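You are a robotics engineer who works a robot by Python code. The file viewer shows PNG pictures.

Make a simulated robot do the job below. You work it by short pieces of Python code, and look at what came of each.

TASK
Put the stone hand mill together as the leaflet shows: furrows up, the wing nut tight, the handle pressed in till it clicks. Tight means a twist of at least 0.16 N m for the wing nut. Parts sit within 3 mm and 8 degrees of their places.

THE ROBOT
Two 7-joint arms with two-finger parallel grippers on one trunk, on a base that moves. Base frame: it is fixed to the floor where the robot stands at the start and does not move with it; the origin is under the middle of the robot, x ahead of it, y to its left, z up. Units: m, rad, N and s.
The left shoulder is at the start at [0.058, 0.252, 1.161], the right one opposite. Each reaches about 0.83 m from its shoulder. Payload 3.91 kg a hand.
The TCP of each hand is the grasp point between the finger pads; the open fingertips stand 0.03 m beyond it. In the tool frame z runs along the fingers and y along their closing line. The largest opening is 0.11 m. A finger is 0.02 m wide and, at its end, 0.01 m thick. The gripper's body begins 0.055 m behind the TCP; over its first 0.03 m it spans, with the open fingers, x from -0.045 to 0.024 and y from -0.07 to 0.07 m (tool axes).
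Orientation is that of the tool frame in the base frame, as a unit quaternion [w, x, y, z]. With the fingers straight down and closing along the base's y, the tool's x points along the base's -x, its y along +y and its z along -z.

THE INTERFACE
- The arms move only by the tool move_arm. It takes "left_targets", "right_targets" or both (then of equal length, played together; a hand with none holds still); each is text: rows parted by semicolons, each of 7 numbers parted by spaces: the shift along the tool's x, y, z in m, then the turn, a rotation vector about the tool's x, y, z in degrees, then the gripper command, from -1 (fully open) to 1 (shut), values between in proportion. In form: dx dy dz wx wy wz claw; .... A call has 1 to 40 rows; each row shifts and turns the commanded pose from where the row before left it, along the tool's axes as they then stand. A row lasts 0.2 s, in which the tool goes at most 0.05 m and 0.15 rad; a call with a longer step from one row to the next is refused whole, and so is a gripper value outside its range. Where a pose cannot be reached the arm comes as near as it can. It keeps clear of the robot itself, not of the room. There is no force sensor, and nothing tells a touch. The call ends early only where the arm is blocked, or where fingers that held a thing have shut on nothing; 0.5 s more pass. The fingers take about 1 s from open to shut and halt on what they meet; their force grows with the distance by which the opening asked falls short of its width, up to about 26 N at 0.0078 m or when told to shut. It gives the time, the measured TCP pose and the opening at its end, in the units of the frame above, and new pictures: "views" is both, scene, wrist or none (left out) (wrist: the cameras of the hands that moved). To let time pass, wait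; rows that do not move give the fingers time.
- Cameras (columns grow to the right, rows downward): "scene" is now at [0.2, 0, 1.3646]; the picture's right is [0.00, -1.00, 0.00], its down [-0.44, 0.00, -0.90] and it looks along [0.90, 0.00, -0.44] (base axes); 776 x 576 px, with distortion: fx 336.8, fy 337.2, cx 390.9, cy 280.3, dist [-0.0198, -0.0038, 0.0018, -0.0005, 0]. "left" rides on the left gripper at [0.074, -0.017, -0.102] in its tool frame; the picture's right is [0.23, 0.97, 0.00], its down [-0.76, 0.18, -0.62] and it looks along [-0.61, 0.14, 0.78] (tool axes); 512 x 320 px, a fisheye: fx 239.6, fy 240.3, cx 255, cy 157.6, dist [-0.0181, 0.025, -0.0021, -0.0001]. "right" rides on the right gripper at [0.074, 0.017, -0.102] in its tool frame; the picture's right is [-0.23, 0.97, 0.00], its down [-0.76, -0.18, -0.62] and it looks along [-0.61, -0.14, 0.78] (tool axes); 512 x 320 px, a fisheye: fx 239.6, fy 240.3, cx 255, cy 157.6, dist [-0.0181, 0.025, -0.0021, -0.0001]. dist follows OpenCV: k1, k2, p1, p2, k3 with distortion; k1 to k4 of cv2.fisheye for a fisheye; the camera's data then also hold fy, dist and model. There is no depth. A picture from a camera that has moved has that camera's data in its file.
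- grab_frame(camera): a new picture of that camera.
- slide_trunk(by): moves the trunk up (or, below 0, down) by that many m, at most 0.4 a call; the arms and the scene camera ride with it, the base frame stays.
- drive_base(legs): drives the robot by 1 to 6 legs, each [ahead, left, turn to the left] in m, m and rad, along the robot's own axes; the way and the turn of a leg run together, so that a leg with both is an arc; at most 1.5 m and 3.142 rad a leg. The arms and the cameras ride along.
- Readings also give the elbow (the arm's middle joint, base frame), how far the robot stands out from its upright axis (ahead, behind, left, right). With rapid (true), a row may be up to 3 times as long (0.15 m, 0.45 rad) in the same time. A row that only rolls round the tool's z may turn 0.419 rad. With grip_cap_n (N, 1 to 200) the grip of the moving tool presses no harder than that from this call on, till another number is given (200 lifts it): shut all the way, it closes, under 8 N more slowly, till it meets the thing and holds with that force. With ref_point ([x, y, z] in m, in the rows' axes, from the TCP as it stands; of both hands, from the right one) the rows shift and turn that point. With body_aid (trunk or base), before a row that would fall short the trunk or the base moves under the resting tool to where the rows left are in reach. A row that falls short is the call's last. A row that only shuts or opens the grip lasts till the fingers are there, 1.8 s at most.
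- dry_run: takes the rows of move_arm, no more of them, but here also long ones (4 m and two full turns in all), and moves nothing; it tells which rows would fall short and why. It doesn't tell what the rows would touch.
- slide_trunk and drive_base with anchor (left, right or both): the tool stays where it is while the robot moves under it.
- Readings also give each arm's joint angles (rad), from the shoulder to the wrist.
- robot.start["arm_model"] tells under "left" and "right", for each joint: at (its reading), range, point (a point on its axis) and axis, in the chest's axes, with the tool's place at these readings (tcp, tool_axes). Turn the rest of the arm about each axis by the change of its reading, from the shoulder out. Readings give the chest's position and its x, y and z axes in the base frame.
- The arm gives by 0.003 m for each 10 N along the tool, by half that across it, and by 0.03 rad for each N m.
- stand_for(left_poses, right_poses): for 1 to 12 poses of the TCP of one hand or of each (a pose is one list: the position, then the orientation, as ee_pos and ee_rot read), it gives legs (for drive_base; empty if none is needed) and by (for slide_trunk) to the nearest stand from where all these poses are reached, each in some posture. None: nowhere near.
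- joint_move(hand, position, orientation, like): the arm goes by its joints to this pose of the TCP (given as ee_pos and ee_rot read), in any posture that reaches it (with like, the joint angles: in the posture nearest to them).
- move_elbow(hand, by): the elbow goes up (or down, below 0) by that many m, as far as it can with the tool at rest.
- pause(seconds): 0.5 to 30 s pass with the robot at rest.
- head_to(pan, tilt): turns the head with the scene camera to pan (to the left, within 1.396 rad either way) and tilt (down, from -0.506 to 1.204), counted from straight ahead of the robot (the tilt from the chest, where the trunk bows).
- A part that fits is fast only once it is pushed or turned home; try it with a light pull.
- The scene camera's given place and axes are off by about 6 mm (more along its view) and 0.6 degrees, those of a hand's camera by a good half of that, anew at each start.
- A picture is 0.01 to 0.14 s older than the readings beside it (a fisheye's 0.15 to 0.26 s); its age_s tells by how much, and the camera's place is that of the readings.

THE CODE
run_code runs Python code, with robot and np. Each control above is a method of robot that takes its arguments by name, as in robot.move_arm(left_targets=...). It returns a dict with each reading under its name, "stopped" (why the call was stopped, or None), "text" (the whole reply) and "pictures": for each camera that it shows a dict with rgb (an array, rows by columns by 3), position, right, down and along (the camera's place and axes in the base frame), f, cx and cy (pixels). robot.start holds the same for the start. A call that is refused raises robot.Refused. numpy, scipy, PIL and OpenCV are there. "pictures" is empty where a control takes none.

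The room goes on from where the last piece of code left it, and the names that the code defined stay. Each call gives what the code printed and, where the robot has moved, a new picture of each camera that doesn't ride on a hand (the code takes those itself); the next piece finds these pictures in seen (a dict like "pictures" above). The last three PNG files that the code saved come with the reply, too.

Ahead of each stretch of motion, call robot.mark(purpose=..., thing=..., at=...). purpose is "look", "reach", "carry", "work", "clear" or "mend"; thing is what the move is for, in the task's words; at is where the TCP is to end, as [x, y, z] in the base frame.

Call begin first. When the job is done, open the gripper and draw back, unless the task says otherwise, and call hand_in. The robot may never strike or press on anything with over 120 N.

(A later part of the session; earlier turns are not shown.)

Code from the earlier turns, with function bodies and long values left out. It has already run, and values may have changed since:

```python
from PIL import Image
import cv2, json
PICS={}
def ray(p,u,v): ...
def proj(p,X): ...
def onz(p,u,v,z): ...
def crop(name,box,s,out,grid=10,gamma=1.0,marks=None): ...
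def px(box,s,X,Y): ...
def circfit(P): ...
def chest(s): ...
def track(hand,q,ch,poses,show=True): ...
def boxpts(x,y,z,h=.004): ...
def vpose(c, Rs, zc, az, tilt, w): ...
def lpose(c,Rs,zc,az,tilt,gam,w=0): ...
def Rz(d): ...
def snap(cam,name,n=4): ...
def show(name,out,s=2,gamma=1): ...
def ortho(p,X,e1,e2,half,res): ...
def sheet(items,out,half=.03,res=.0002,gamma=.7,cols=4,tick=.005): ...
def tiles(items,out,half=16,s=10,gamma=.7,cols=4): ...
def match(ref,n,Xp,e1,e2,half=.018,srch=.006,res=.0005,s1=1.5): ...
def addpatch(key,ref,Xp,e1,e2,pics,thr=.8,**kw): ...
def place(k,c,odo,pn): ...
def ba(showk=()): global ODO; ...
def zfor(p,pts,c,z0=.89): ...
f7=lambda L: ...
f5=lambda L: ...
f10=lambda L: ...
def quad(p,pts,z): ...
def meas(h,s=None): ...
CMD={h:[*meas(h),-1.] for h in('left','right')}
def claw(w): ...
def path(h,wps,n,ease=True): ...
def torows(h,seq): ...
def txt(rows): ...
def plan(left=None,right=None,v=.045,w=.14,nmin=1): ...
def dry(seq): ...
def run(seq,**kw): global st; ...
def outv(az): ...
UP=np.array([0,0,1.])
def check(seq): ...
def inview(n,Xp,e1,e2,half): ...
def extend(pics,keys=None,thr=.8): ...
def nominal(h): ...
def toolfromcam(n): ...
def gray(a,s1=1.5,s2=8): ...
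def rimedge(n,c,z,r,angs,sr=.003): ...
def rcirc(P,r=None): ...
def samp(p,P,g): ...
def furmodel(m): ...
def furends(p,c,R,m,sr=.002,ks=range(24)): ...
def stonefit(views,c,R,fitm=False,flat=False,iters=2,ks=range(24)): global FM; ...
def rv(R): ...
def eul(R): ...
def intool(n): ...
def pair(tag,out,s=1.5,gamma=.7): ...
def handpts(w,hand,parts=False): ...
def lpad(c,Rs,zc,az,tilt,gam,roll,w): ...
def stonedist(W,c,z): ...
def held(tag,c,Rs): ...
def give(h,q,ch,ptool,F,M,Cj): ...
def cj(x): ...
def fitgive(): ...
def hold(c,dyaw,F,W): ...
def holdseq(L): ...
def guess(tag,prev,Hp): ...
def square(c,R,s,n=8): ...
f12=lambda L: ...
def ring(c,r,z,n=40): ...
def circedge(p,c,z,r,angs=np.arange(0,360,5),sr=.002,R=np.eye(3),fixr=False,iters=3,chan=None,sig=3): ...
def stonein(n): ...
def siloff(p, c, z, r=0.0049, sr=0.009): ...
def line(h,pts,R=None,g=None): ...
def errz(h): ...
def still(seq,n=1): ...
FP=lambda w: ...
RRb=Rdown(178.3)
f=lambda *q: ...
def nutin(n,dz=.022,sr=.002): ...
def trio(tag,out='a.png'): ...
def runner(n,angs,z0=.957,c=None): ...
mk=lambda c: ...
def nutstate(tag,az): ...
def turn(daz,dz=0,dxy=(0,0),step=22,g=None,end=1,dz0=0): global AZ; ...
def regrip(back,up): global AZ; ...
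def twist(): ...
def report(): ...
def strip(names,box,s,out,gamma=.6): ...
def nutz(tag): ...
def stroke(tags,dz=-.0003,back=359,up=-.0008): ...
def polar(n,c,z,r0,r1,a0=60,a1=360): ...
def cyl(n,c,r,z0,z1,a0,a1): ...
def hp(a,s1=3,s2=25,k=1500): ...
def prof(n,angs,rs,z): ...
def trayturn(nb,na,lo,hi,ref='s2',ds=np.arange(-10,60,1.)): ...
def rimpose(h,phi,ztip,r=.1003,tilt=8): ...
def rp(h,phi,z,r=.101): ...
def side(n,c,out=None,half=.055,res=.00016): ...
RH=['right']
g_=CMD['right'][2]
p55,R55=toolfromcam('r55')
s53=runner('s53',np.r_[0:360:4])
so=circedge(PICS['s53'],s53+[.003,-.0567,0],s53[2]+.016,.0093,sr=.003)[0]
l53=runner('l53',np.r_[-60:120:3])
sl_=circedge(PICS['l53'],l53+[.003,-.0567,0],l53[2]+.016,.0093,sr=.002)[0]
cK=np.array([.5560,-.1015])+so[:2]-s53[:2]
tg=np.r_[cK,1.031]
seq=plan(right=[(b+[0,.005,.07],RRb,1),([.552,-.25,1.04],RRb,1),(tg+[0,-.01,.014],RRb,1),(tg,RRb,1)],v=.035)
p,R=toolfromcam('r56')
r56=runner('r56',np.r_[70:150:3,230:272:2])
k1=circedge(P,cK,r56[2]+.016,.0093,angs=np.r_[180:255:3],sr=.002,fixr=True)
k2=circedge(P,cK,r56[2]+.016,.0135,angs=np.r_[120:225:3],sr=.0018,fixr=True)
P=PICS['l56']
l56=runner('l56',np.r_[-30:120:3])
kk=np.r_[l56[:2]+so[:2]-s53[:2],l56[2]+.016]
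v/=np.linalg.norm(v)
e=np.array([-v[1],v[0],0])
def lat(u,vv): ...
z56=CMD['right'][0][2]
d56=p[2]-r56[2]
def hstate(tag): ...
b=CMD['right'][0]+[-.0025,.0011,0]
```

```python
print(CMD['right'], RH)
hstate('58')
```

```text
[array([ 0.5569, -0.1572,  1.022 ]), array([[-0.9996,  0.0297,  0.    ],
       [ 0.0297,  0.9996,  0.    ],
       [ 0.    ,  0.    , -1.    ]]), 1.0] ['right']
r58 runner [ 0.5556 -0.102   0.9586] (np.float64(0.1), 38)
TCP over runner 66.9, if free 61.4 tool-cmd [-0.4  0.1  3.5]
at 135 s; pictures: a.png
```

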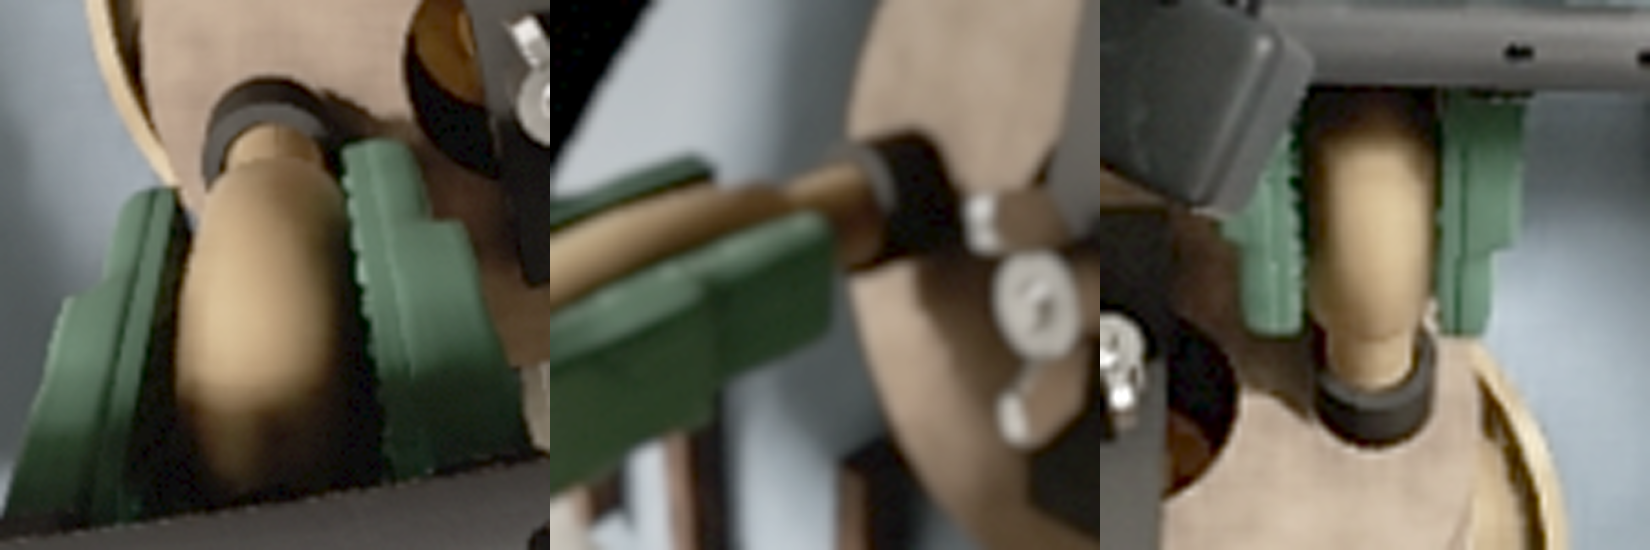

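```python
p=CMD['right'][0].copy()
robot.mark(purpose='work',thing='handle',at=[float(p[0]),float(p[1]),1.009])
run(still(line('right',[p-UP*.002,p-UP*.004,p-UP*.006])))
hstate('59')
```

```text
right [ 0.5564 -0.1573  1.0159] err mm [-0.5 -0.1 -0.1] deg [-0.45  0.24  0.1 ] w 0.0264 q7 -1.543 t 136.0 stopped None []
r59 runner [ 0.5565 -0.1007  0.9568] (np.float64(0.1), 39)
TCP over runner 59.4, if free 55.4 tool-cmd [0.4 0.9 0.2]
at 136 s; pictures: scene, a.png
```

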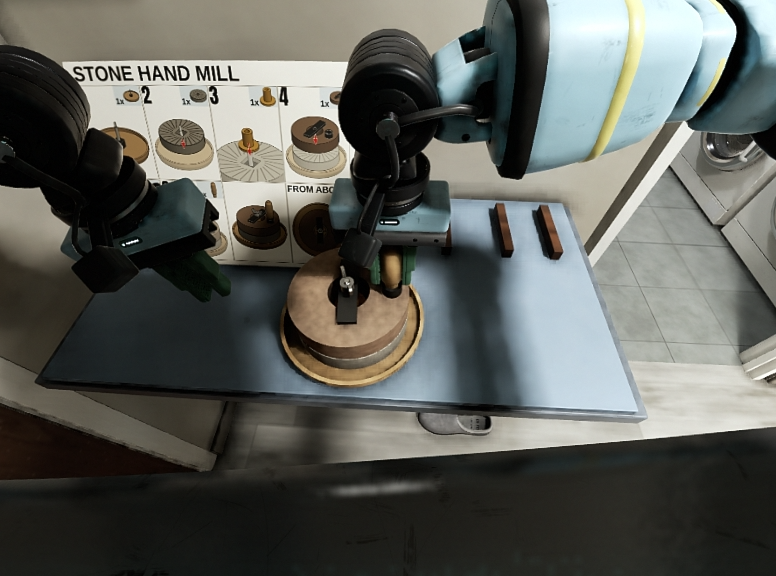

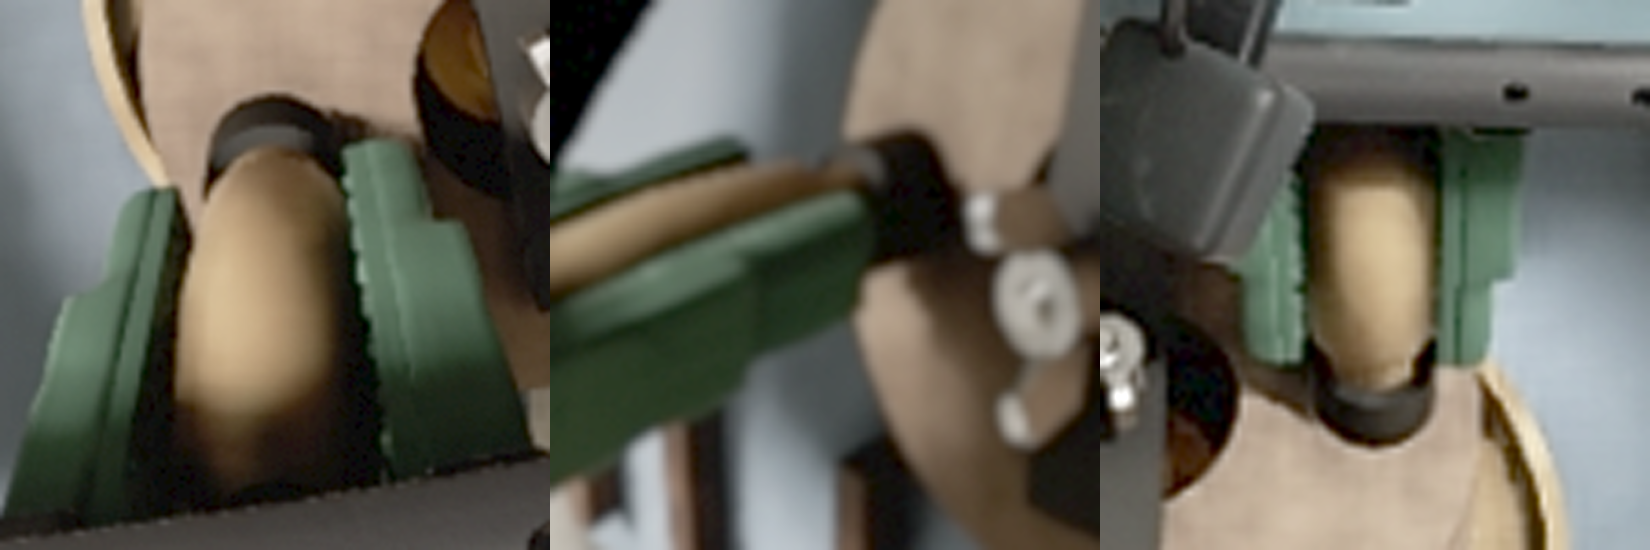

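```python
p=CMD['right'][0].copy()
run(still(line('right',[p-UP*.003,p-UP*.006,p-UP*.009,p-UP*.011])))
hstate('60')
```

```text
right [ 0.5563 -0.1586  1.0102] err mm [-0.6 -1.4  5.2] deg [0.   0.11 0.21] w 0.0264 q7 -1.543 t 137.0 stopped None []
r60 runner [ 0.5556 -0.0997  0.9577] (np.float64(0.13), 40)
TCP over runner 51.0, if free 44.4 tool-cmd [-0.5  0.9  3.7]
at 137 s; pictures: scene, a.png
```

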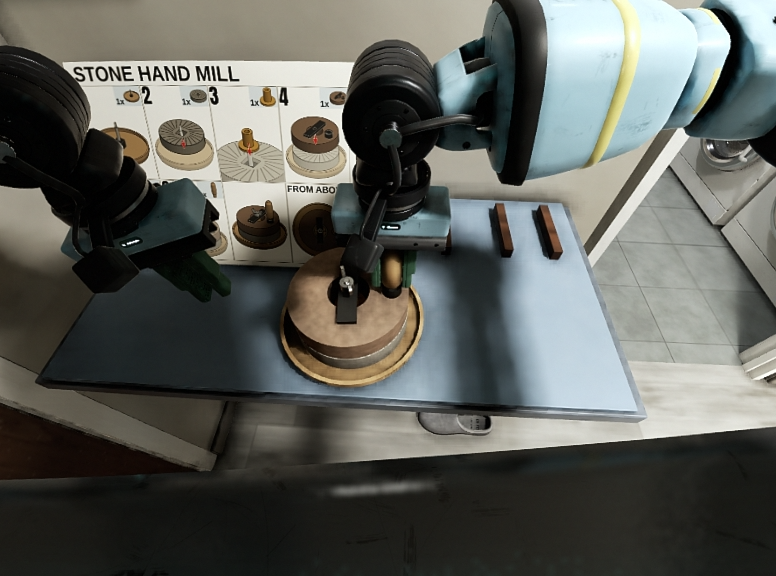

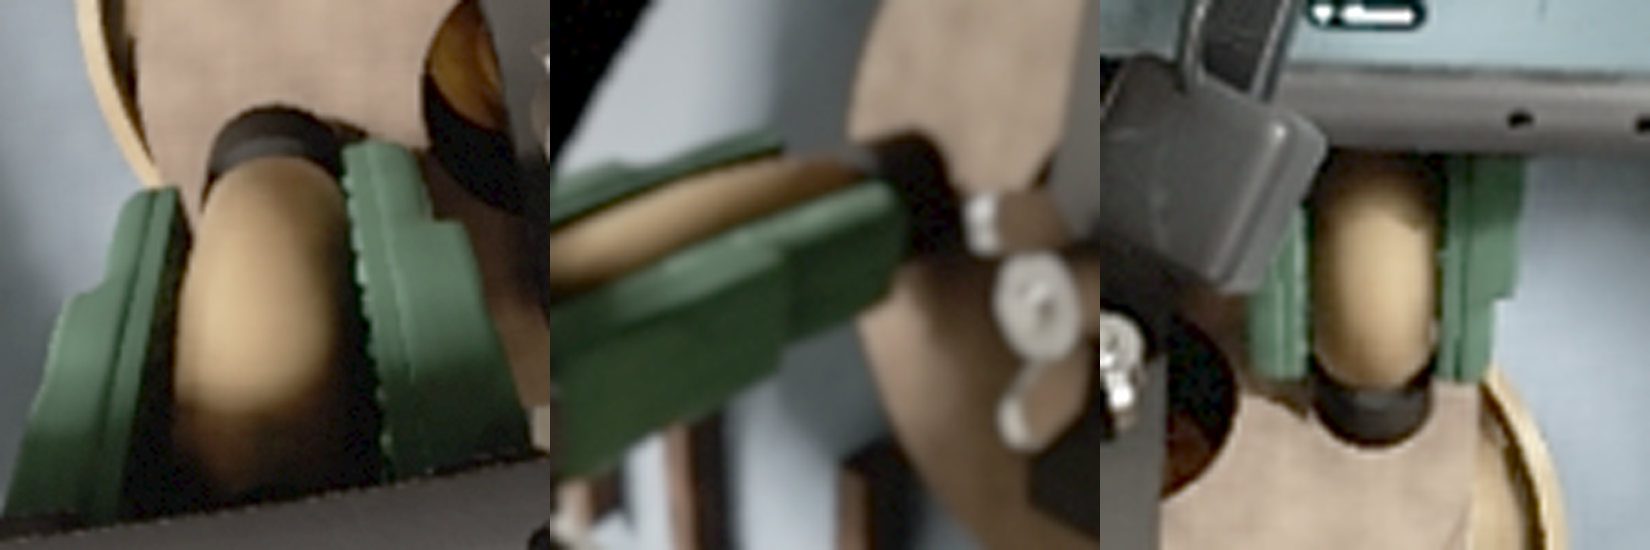

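```python
A=[]
for n in ('r58','r59','r60'):
    a=PICS[n]['rgb'][70:210,205:305];a=cv2.resize((255*(a/255.)**.5).astype(np.uint8),None,fx=5,fy=5,interpolation=cv2.INTER_CUBIC).copy()
    for y in range(0,700,50): cv2.line(a,(0,y),(12,y),(0,255,0),1); cv2.circle(a,(240,y),1,(0,255,0),-1)
    A.append(a)
Image.fromarray(np.hstack(A)).save('a.png')
A=[]
for n in ('l58','l59','l60'):
    a=PICS[n]['rgb'][15:75,35:95];a=cv2.resize((255*(a/255.)**.45).astype(np.uint8),None,fx=9,fy=9,interpolation=cv2.INTER_CUBIC).copy()
    A.append(a)
Image.fromarray(np.hstack(A)).save('b.png')
A=[]
for n in ('s58','s59','s60'):
    a=PICS[n]['rgb'][235:305,367:417];a=cv2.resize((255*(a/255.)**.45).astype(np.uint8),None,fx=10,fy=10,interpolation=cv2.INTER_CUBIC).copy()
    A.append(a)
Image.fromarray(np.hstack(A)).save('c.png')
```

```text
at 137 s; pictures: a.png, b.png, c.png
```

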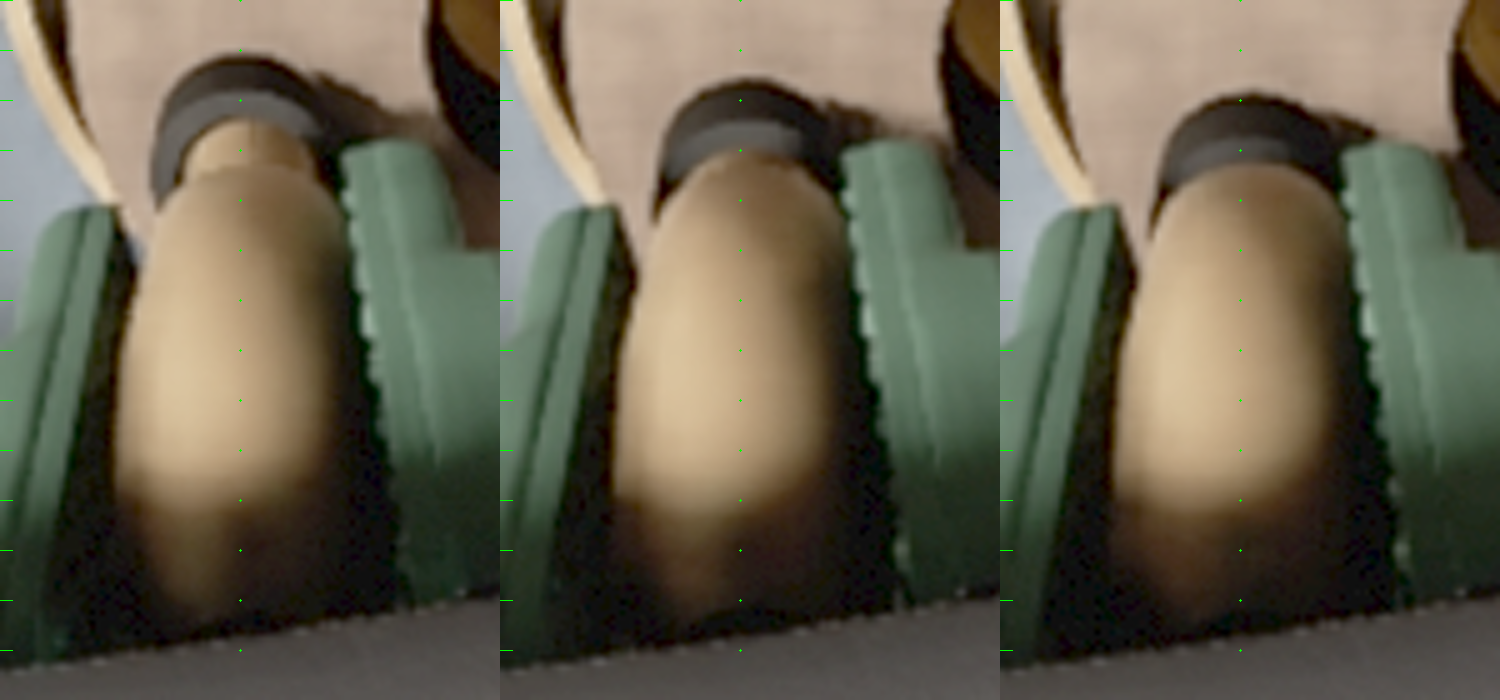

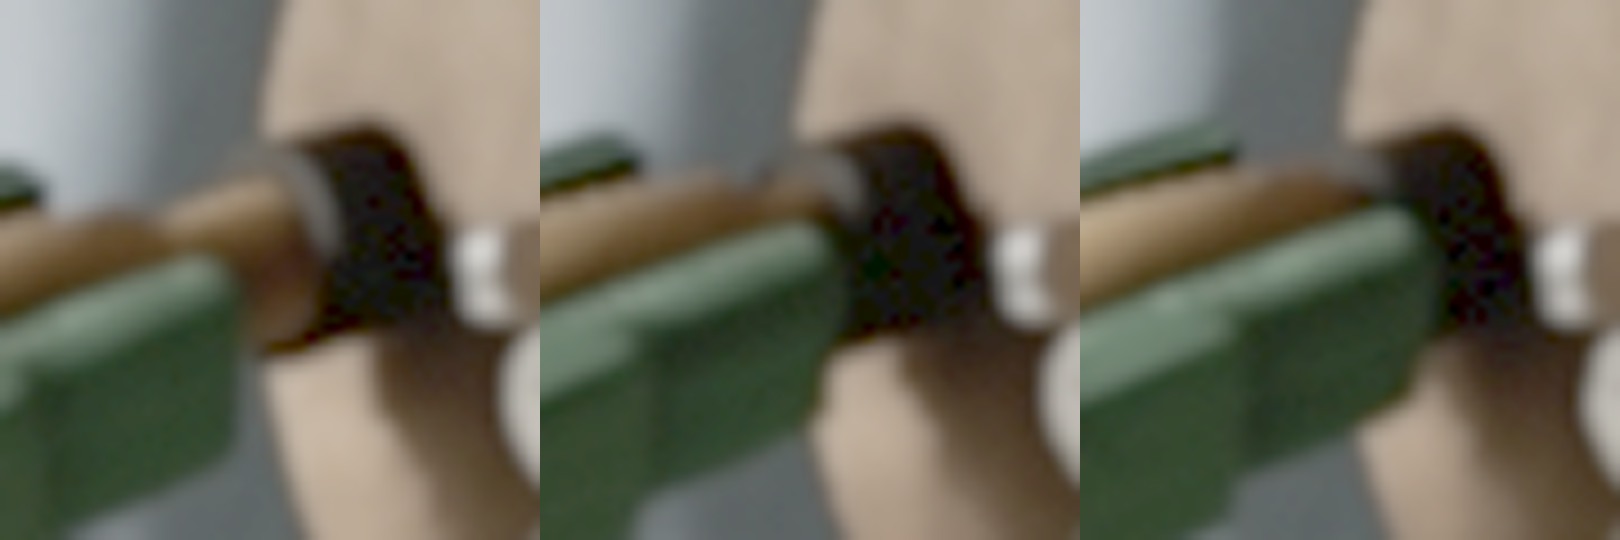

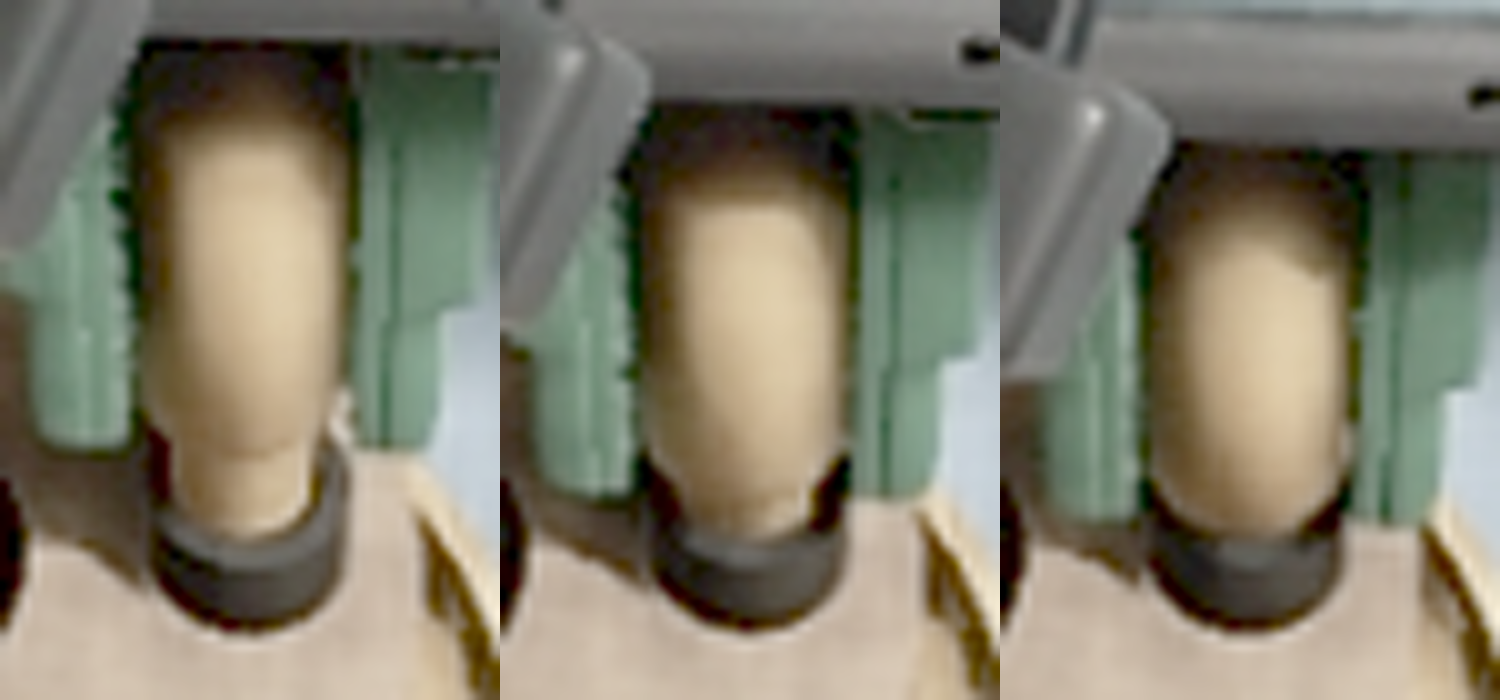

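```python
p=CMD['right'][0].copy()
run(still(line('right',[p-UP*.003,p-UP*.006])))
hstate('61')
def cmp3(tags):
    for cam,box,s,out in (('r',(70,210,205,305),5,'a.png'),('l',(15,75,35,95),9,'b.png'),('s',(235,305,367,417),10,'c.png')):
        A=[]
        for t in tags:
            a=PICS[cam+t]['rgb'][box[0]:box[1],box[2]:box[3]];a=cv2.resize((255*(a/255.)**.5).astype(np.uint8),None,fx=s,fy=s,interpolation=cv2.INTER_CUBIC).copy()
            for y in range(0,a.shape[0],50):
                for x in range(40,a.shape[1],100): cv2.circle(a,(x,y),1,(0,255,0),-1)
            A.append(a)
        Image.fromarray(np.hstack(A)).save(out)
cmp3(['59','60','61'])
```

```text
right [ 0.557  -0.1588  1.0049] err mm [ 0.1 -1.6  5.9] deg [-0.   -0.11 -0.02] w 0.0262 q7 -1.536 t 137.9 stopped None []
r61 runner [ 0.555  -0.1029  0.961 ] (np.float64(0.3), 40)
TCP over runner 43.9, if free 38.4 tool-cmd [0.2 0.1 5.9]
at 138 s; pictures: scene, a.png, b.png, c.png
```

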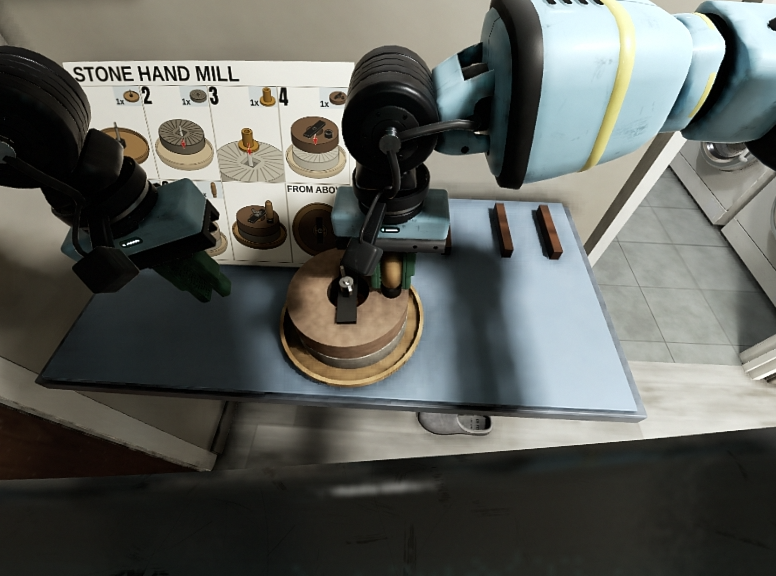

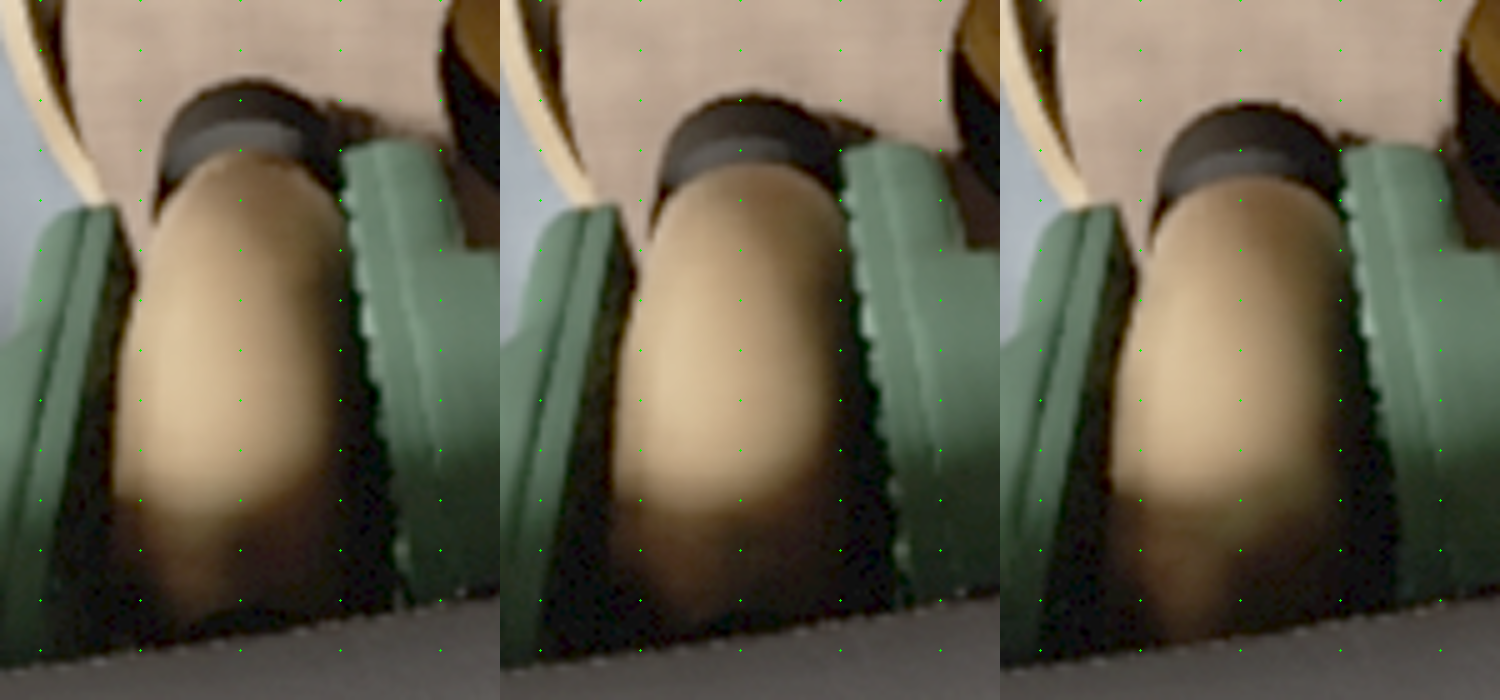

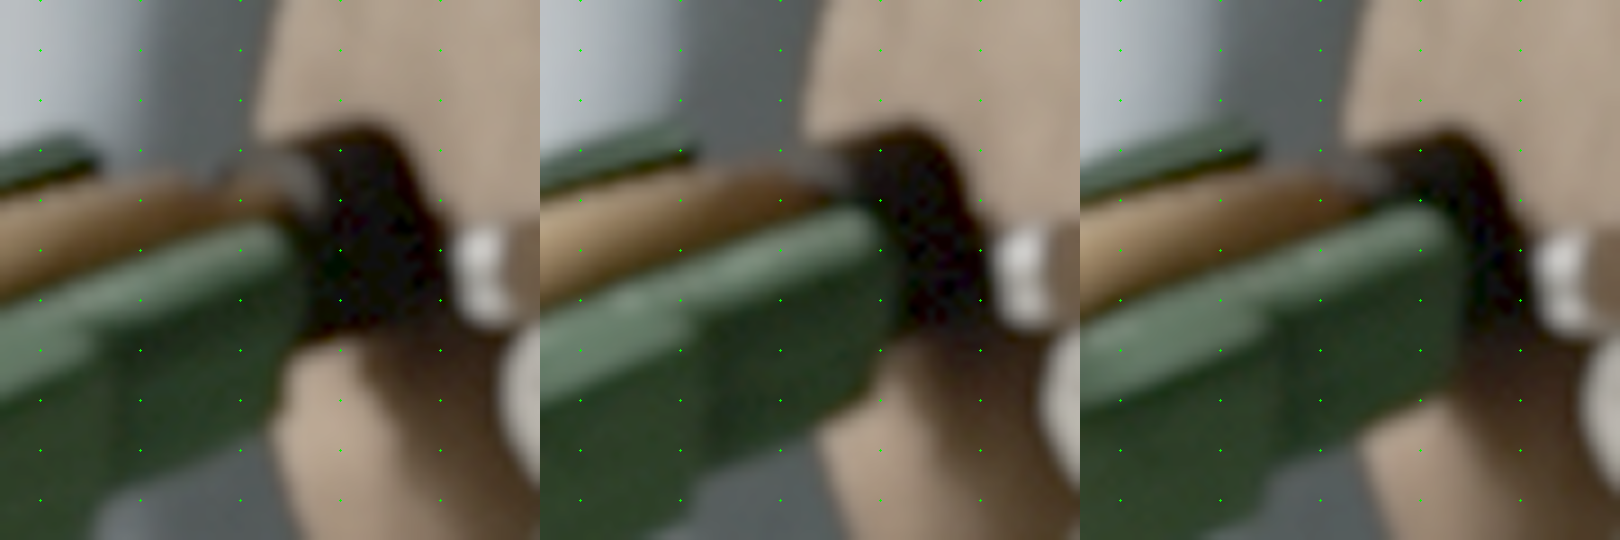

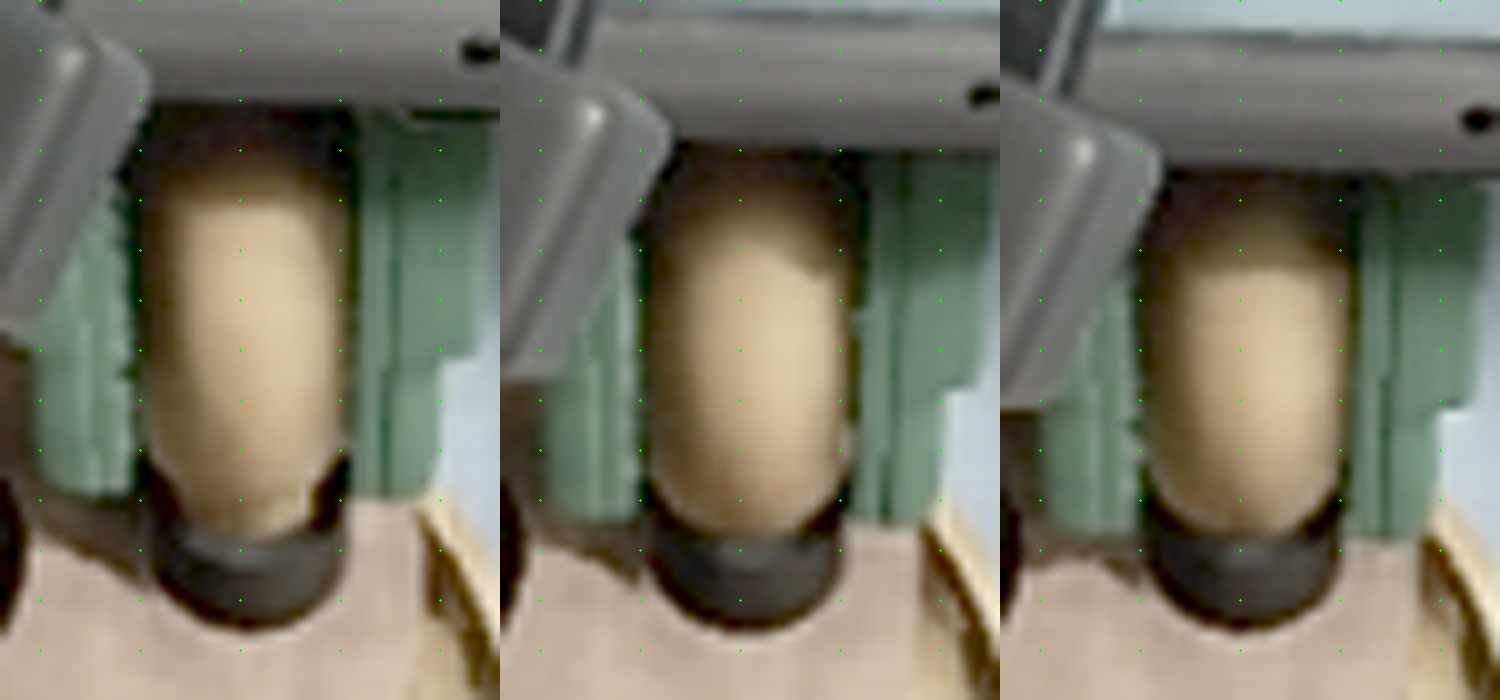

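```python
p=CMD['right'][0].copy()
robot.mark(purpose='work',thing='handle',at=[float(p[0]),float(p[1]),1.0095])
run(still(line('right',[p+UP*.004,p+UP*.008,p+UP*.0105])))
hstate('62')
cmp3(['60','61','62'])
```

```text
right [ 0.5571 -0.158   1.0073] err mm [ 0.2 -0.8 -2.2] deg [-0.57  0.12 -0.02] w 0.0262 q7 -1.538 t 138.9 stopped None []
r62 runner [ 0.5553 -0.1039  0.9607] (np.float64(0.2), 39)
TCP over runner 45.8, if free 48.9 tool-cmd [ 1.2 -0.2 -3. ]
at 139 s; pictures: scene, a.png, b.png, c.png
```

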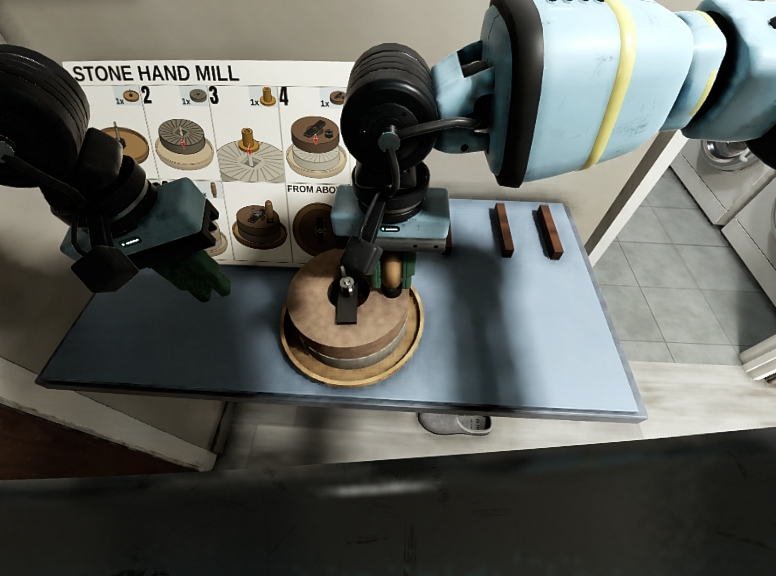

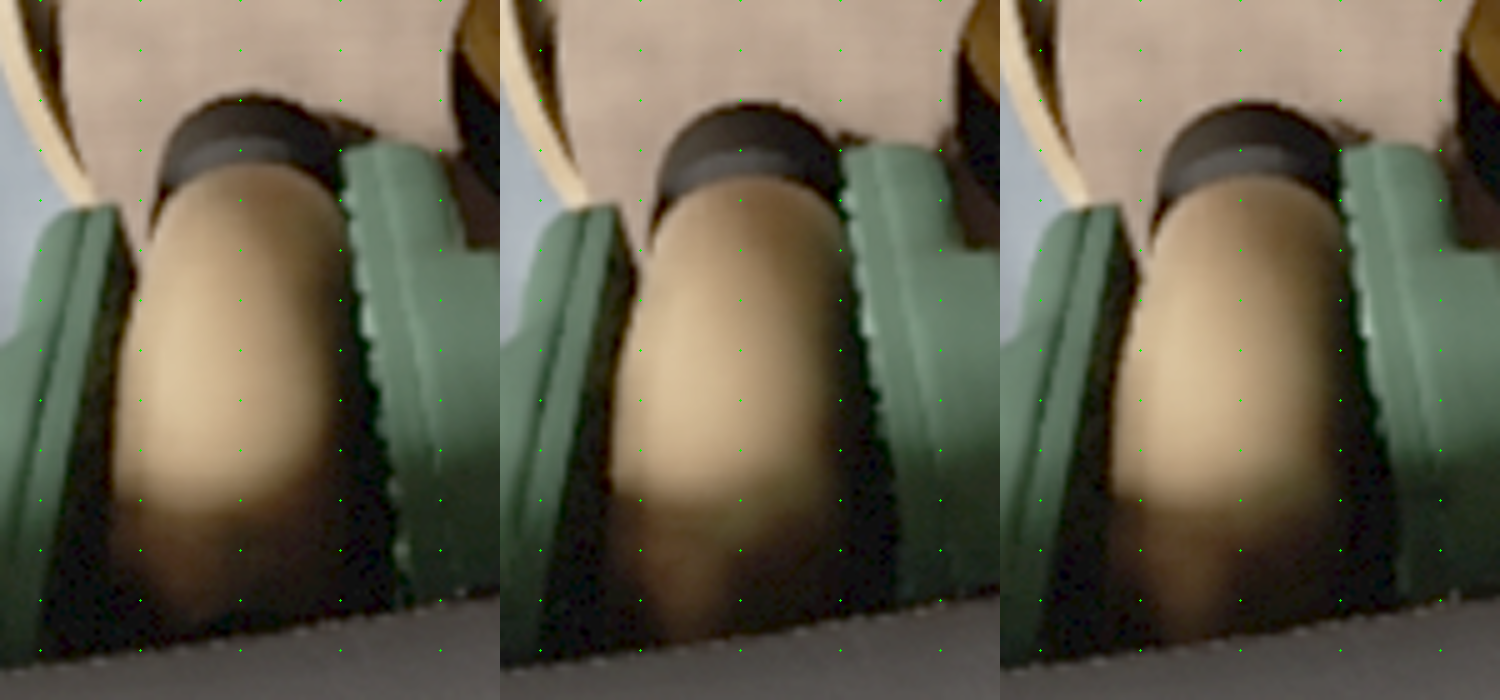

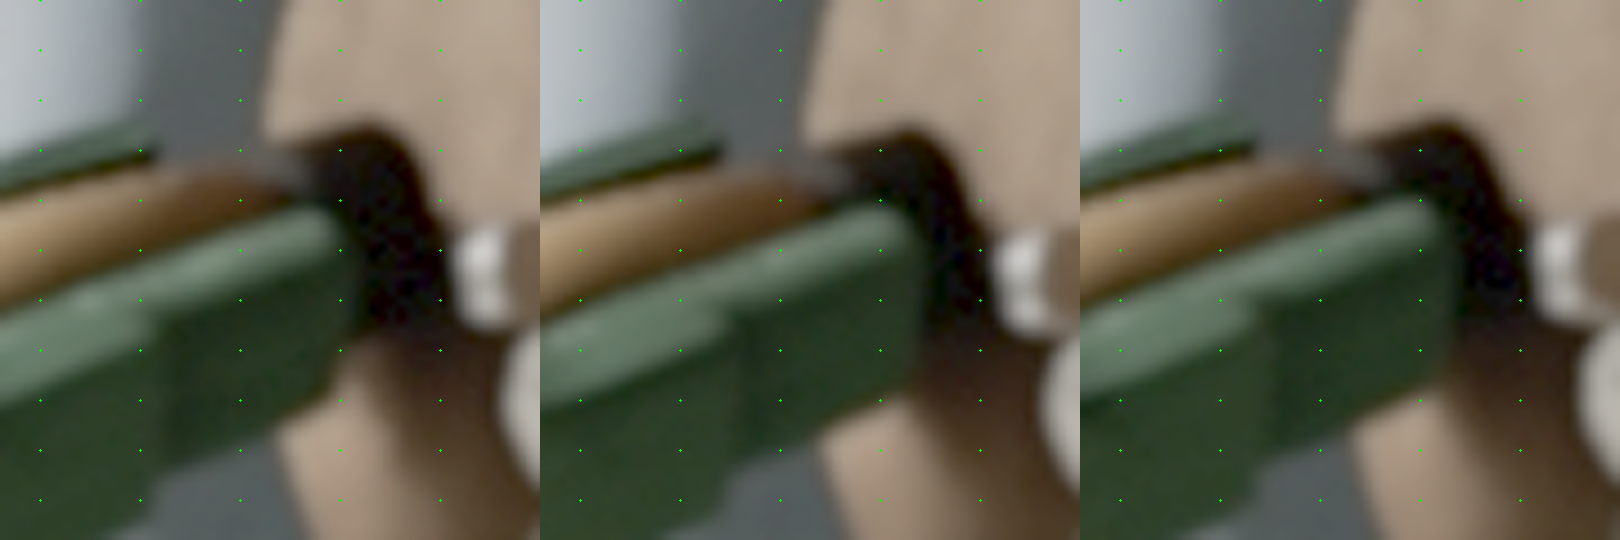

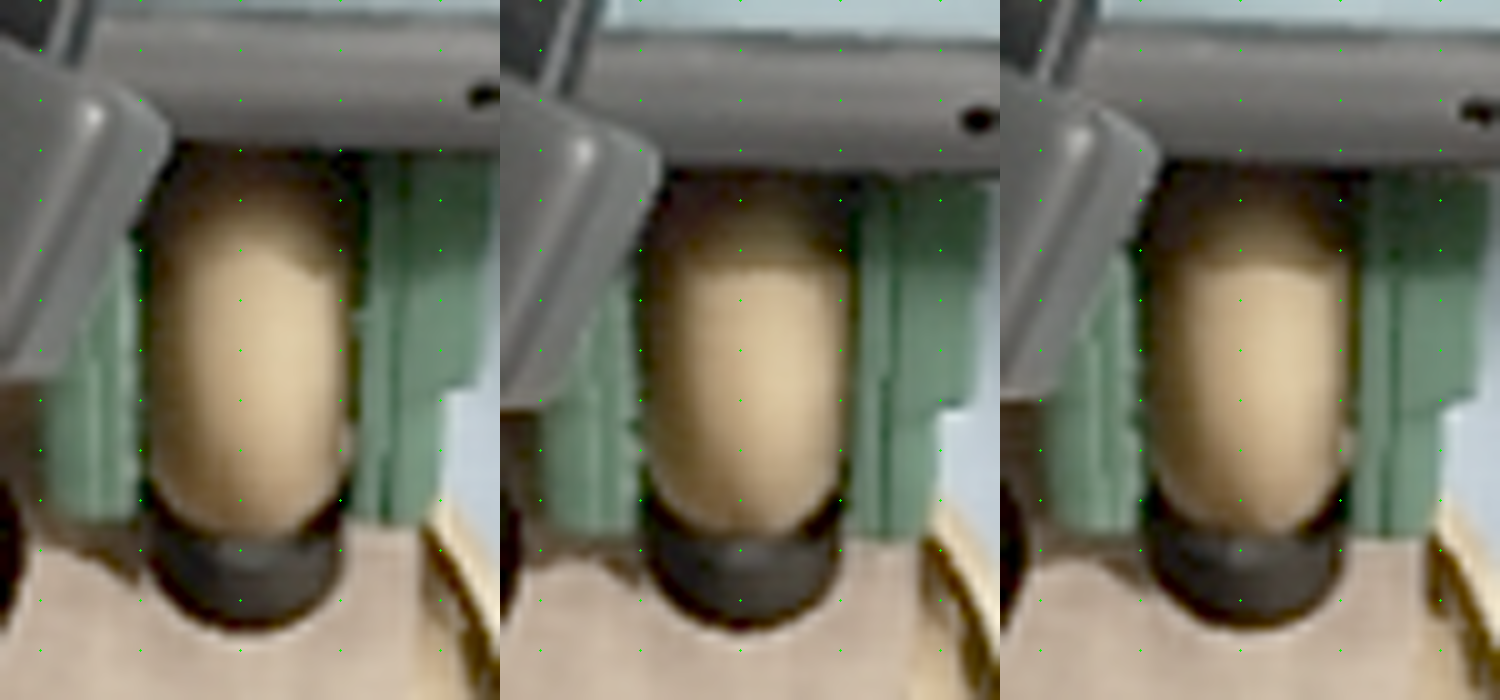

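```python
def edge(name,x0,x1,y0,y1):
    a=PICS[name]['rgb'][y0:y1,x0:x1].astype(float).mean(2).mean(1)
    g=np.abs(np.diff(a));i=g.argmax();lo=max(i-2,0);w=g[lo:i+3]
    return y0+.5+(np.arange(lo,lo+len(w))*w).sum()/w.sum()
for t in ('58','59','60','61','62'):
    n='r'+t
    print(t,'socket foot edge %.2f'%edge(n,253,258,76,96),'handle edge %.2f'%edge(n,253,258,99,110),' scene: socket foot %.2f'%edge('s'+t,389,394,293,303),'body edge %.2f'%edge('s'+t,388,398,237 if t=='58' else 243,256))
# px per mm of relative height in the hand camera
P=PICS['r61'];X=np.array([0.5593-.0135,-0.158,0.957])
print(proj(P,np.array([X,X-UP*.001])))
def shift(n1,n2,box):
    x0,y0,x1,y1=box
    a=cv2.cvtColor(PICS[n1]['rgb'],cv2.COLOR_RGB2GRAY).astype(np.float32)[y0:y1,x0:x1];b=cv2.cvtColor(PICS[n2]['rgb'],cv2.COLOR_RGB2GRAY).astype(np.float32)[y0:y1,x0:x1]
    M=np.eye(2,3,dtype=np.float32)
    cc,M=cv2.findTransformECC(a,b,M,cv2.MOTION_TRANSLATION,(3,100,1e-6),None,1)
    return M[:,2].round(2),round(cc,3)
for a,b in (('60','61'),('61','62')):
    print(a,b,'left cam: socket',shift('l'+a,'l'+b,(62,22,84,38)),'spindle',shift('l'+a,'l'+b,(88,48,108,72)))
show('l62','a.png',gamma=.6);show('r62','b.png',gamma=.6)
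```

```text
58 socket foot edge 80.24 handle edge 102.70  scene: socket foot 298.22 body edge 249.28
59 socket foot edge 84.97 handle edge 102.92  scene: socket foot 297.98 body edge 253.87
60 socket foot edge 87.73 handle edge 102.47  scene: socket foot 298.19 body edge 248.45
61 socket foot edge 89.59 handle edge 104.88  scene: socket foot 298.03 body edge 250.70
62 socket foot edge 89.48 handle edge 104.78  scene: socket foot 297.81 body edge 250.41
[[248.659   90.3409]
 [248.6964  89.7644]]
60 61 left cam: socket (array([-0.02,  0.51], dtype=float32), 0.999) spindle (array([0.08, 0.66], dtype=float32), 0.997)
61 62 left cam: socket (array([-0.79, -0.99], dtype=float32), 0.998) spindle (array([-0.39, -1.36], dtype=float32), 0.989)
at 139 s; pictures: a.png, b.png
```

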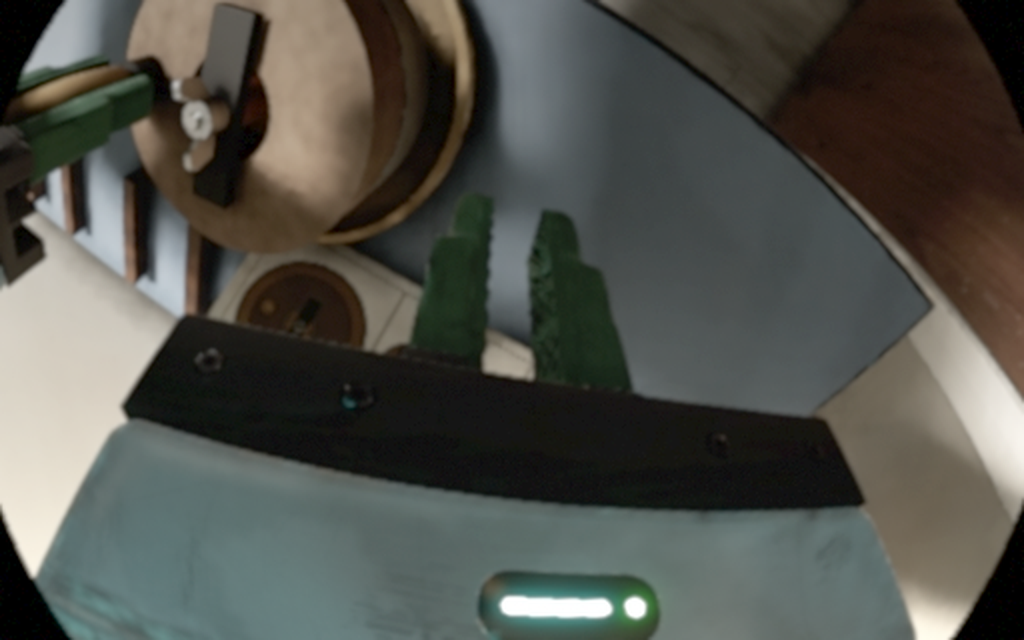

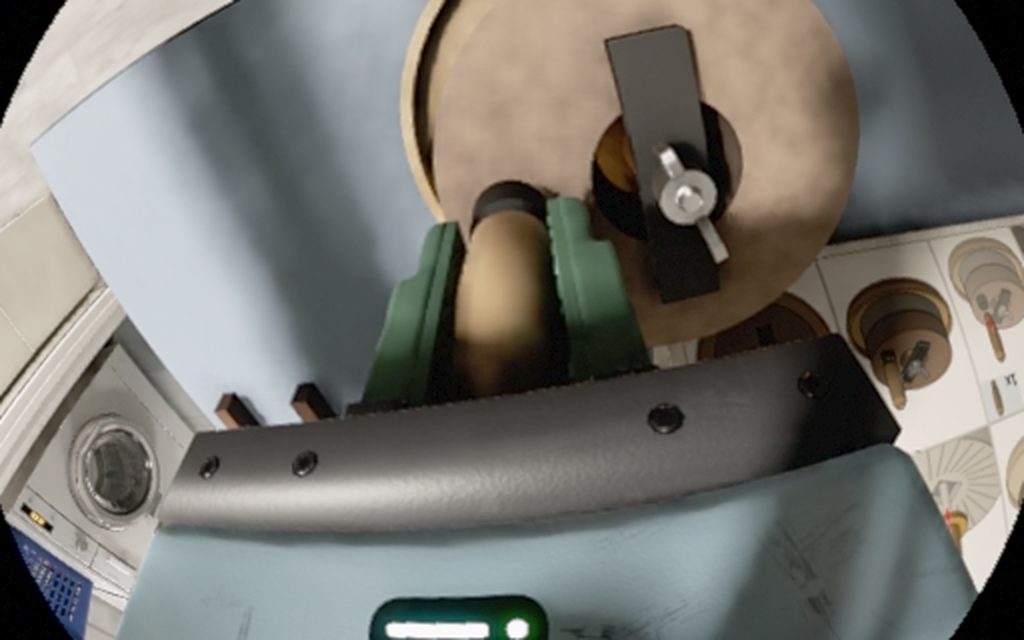

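```python
p=CMD['right'][0].copy();R=CMD['right'][1]
q=np.array([p[0]-.0035,p[1],1.0058]);g=claw(.040)
robot.mark(purpose='clear',thing='handle',at=[float(q[0]),float(q[1]),1.10])
seq={'right':[(q,R,1.0),(q,R,g),(q+UP*.015,R,g),(q+UP*.045,R,g),(q+UP*.075,R,g),(np.array([q[0],q[1],1.10]),R,g)]}
run(still(seq))
snap('right','r63',n=6);snap('left','l63',n=8);snap('scene','s63',n=6)
crop('l63',(0,5,130,105),9,'a.png',gamma=.5,grid=0)
crop('s63',(330,220,430,320),9,'b.png',gamma=.55,grid=0)
crop('r63',(180,0,400,170),5,'c.png',gamma=.6,grid=0)
```

```text
right [ 0.5539 -0.1571  1.0996] err mm [ 0.5  0.1 -0.4] deg [0.  0.  0.1] w 0.0405 q7 -1.58 t 140.7 stopped None []
at 141 s; pictures: scene, a.png, b.png, c.png
```

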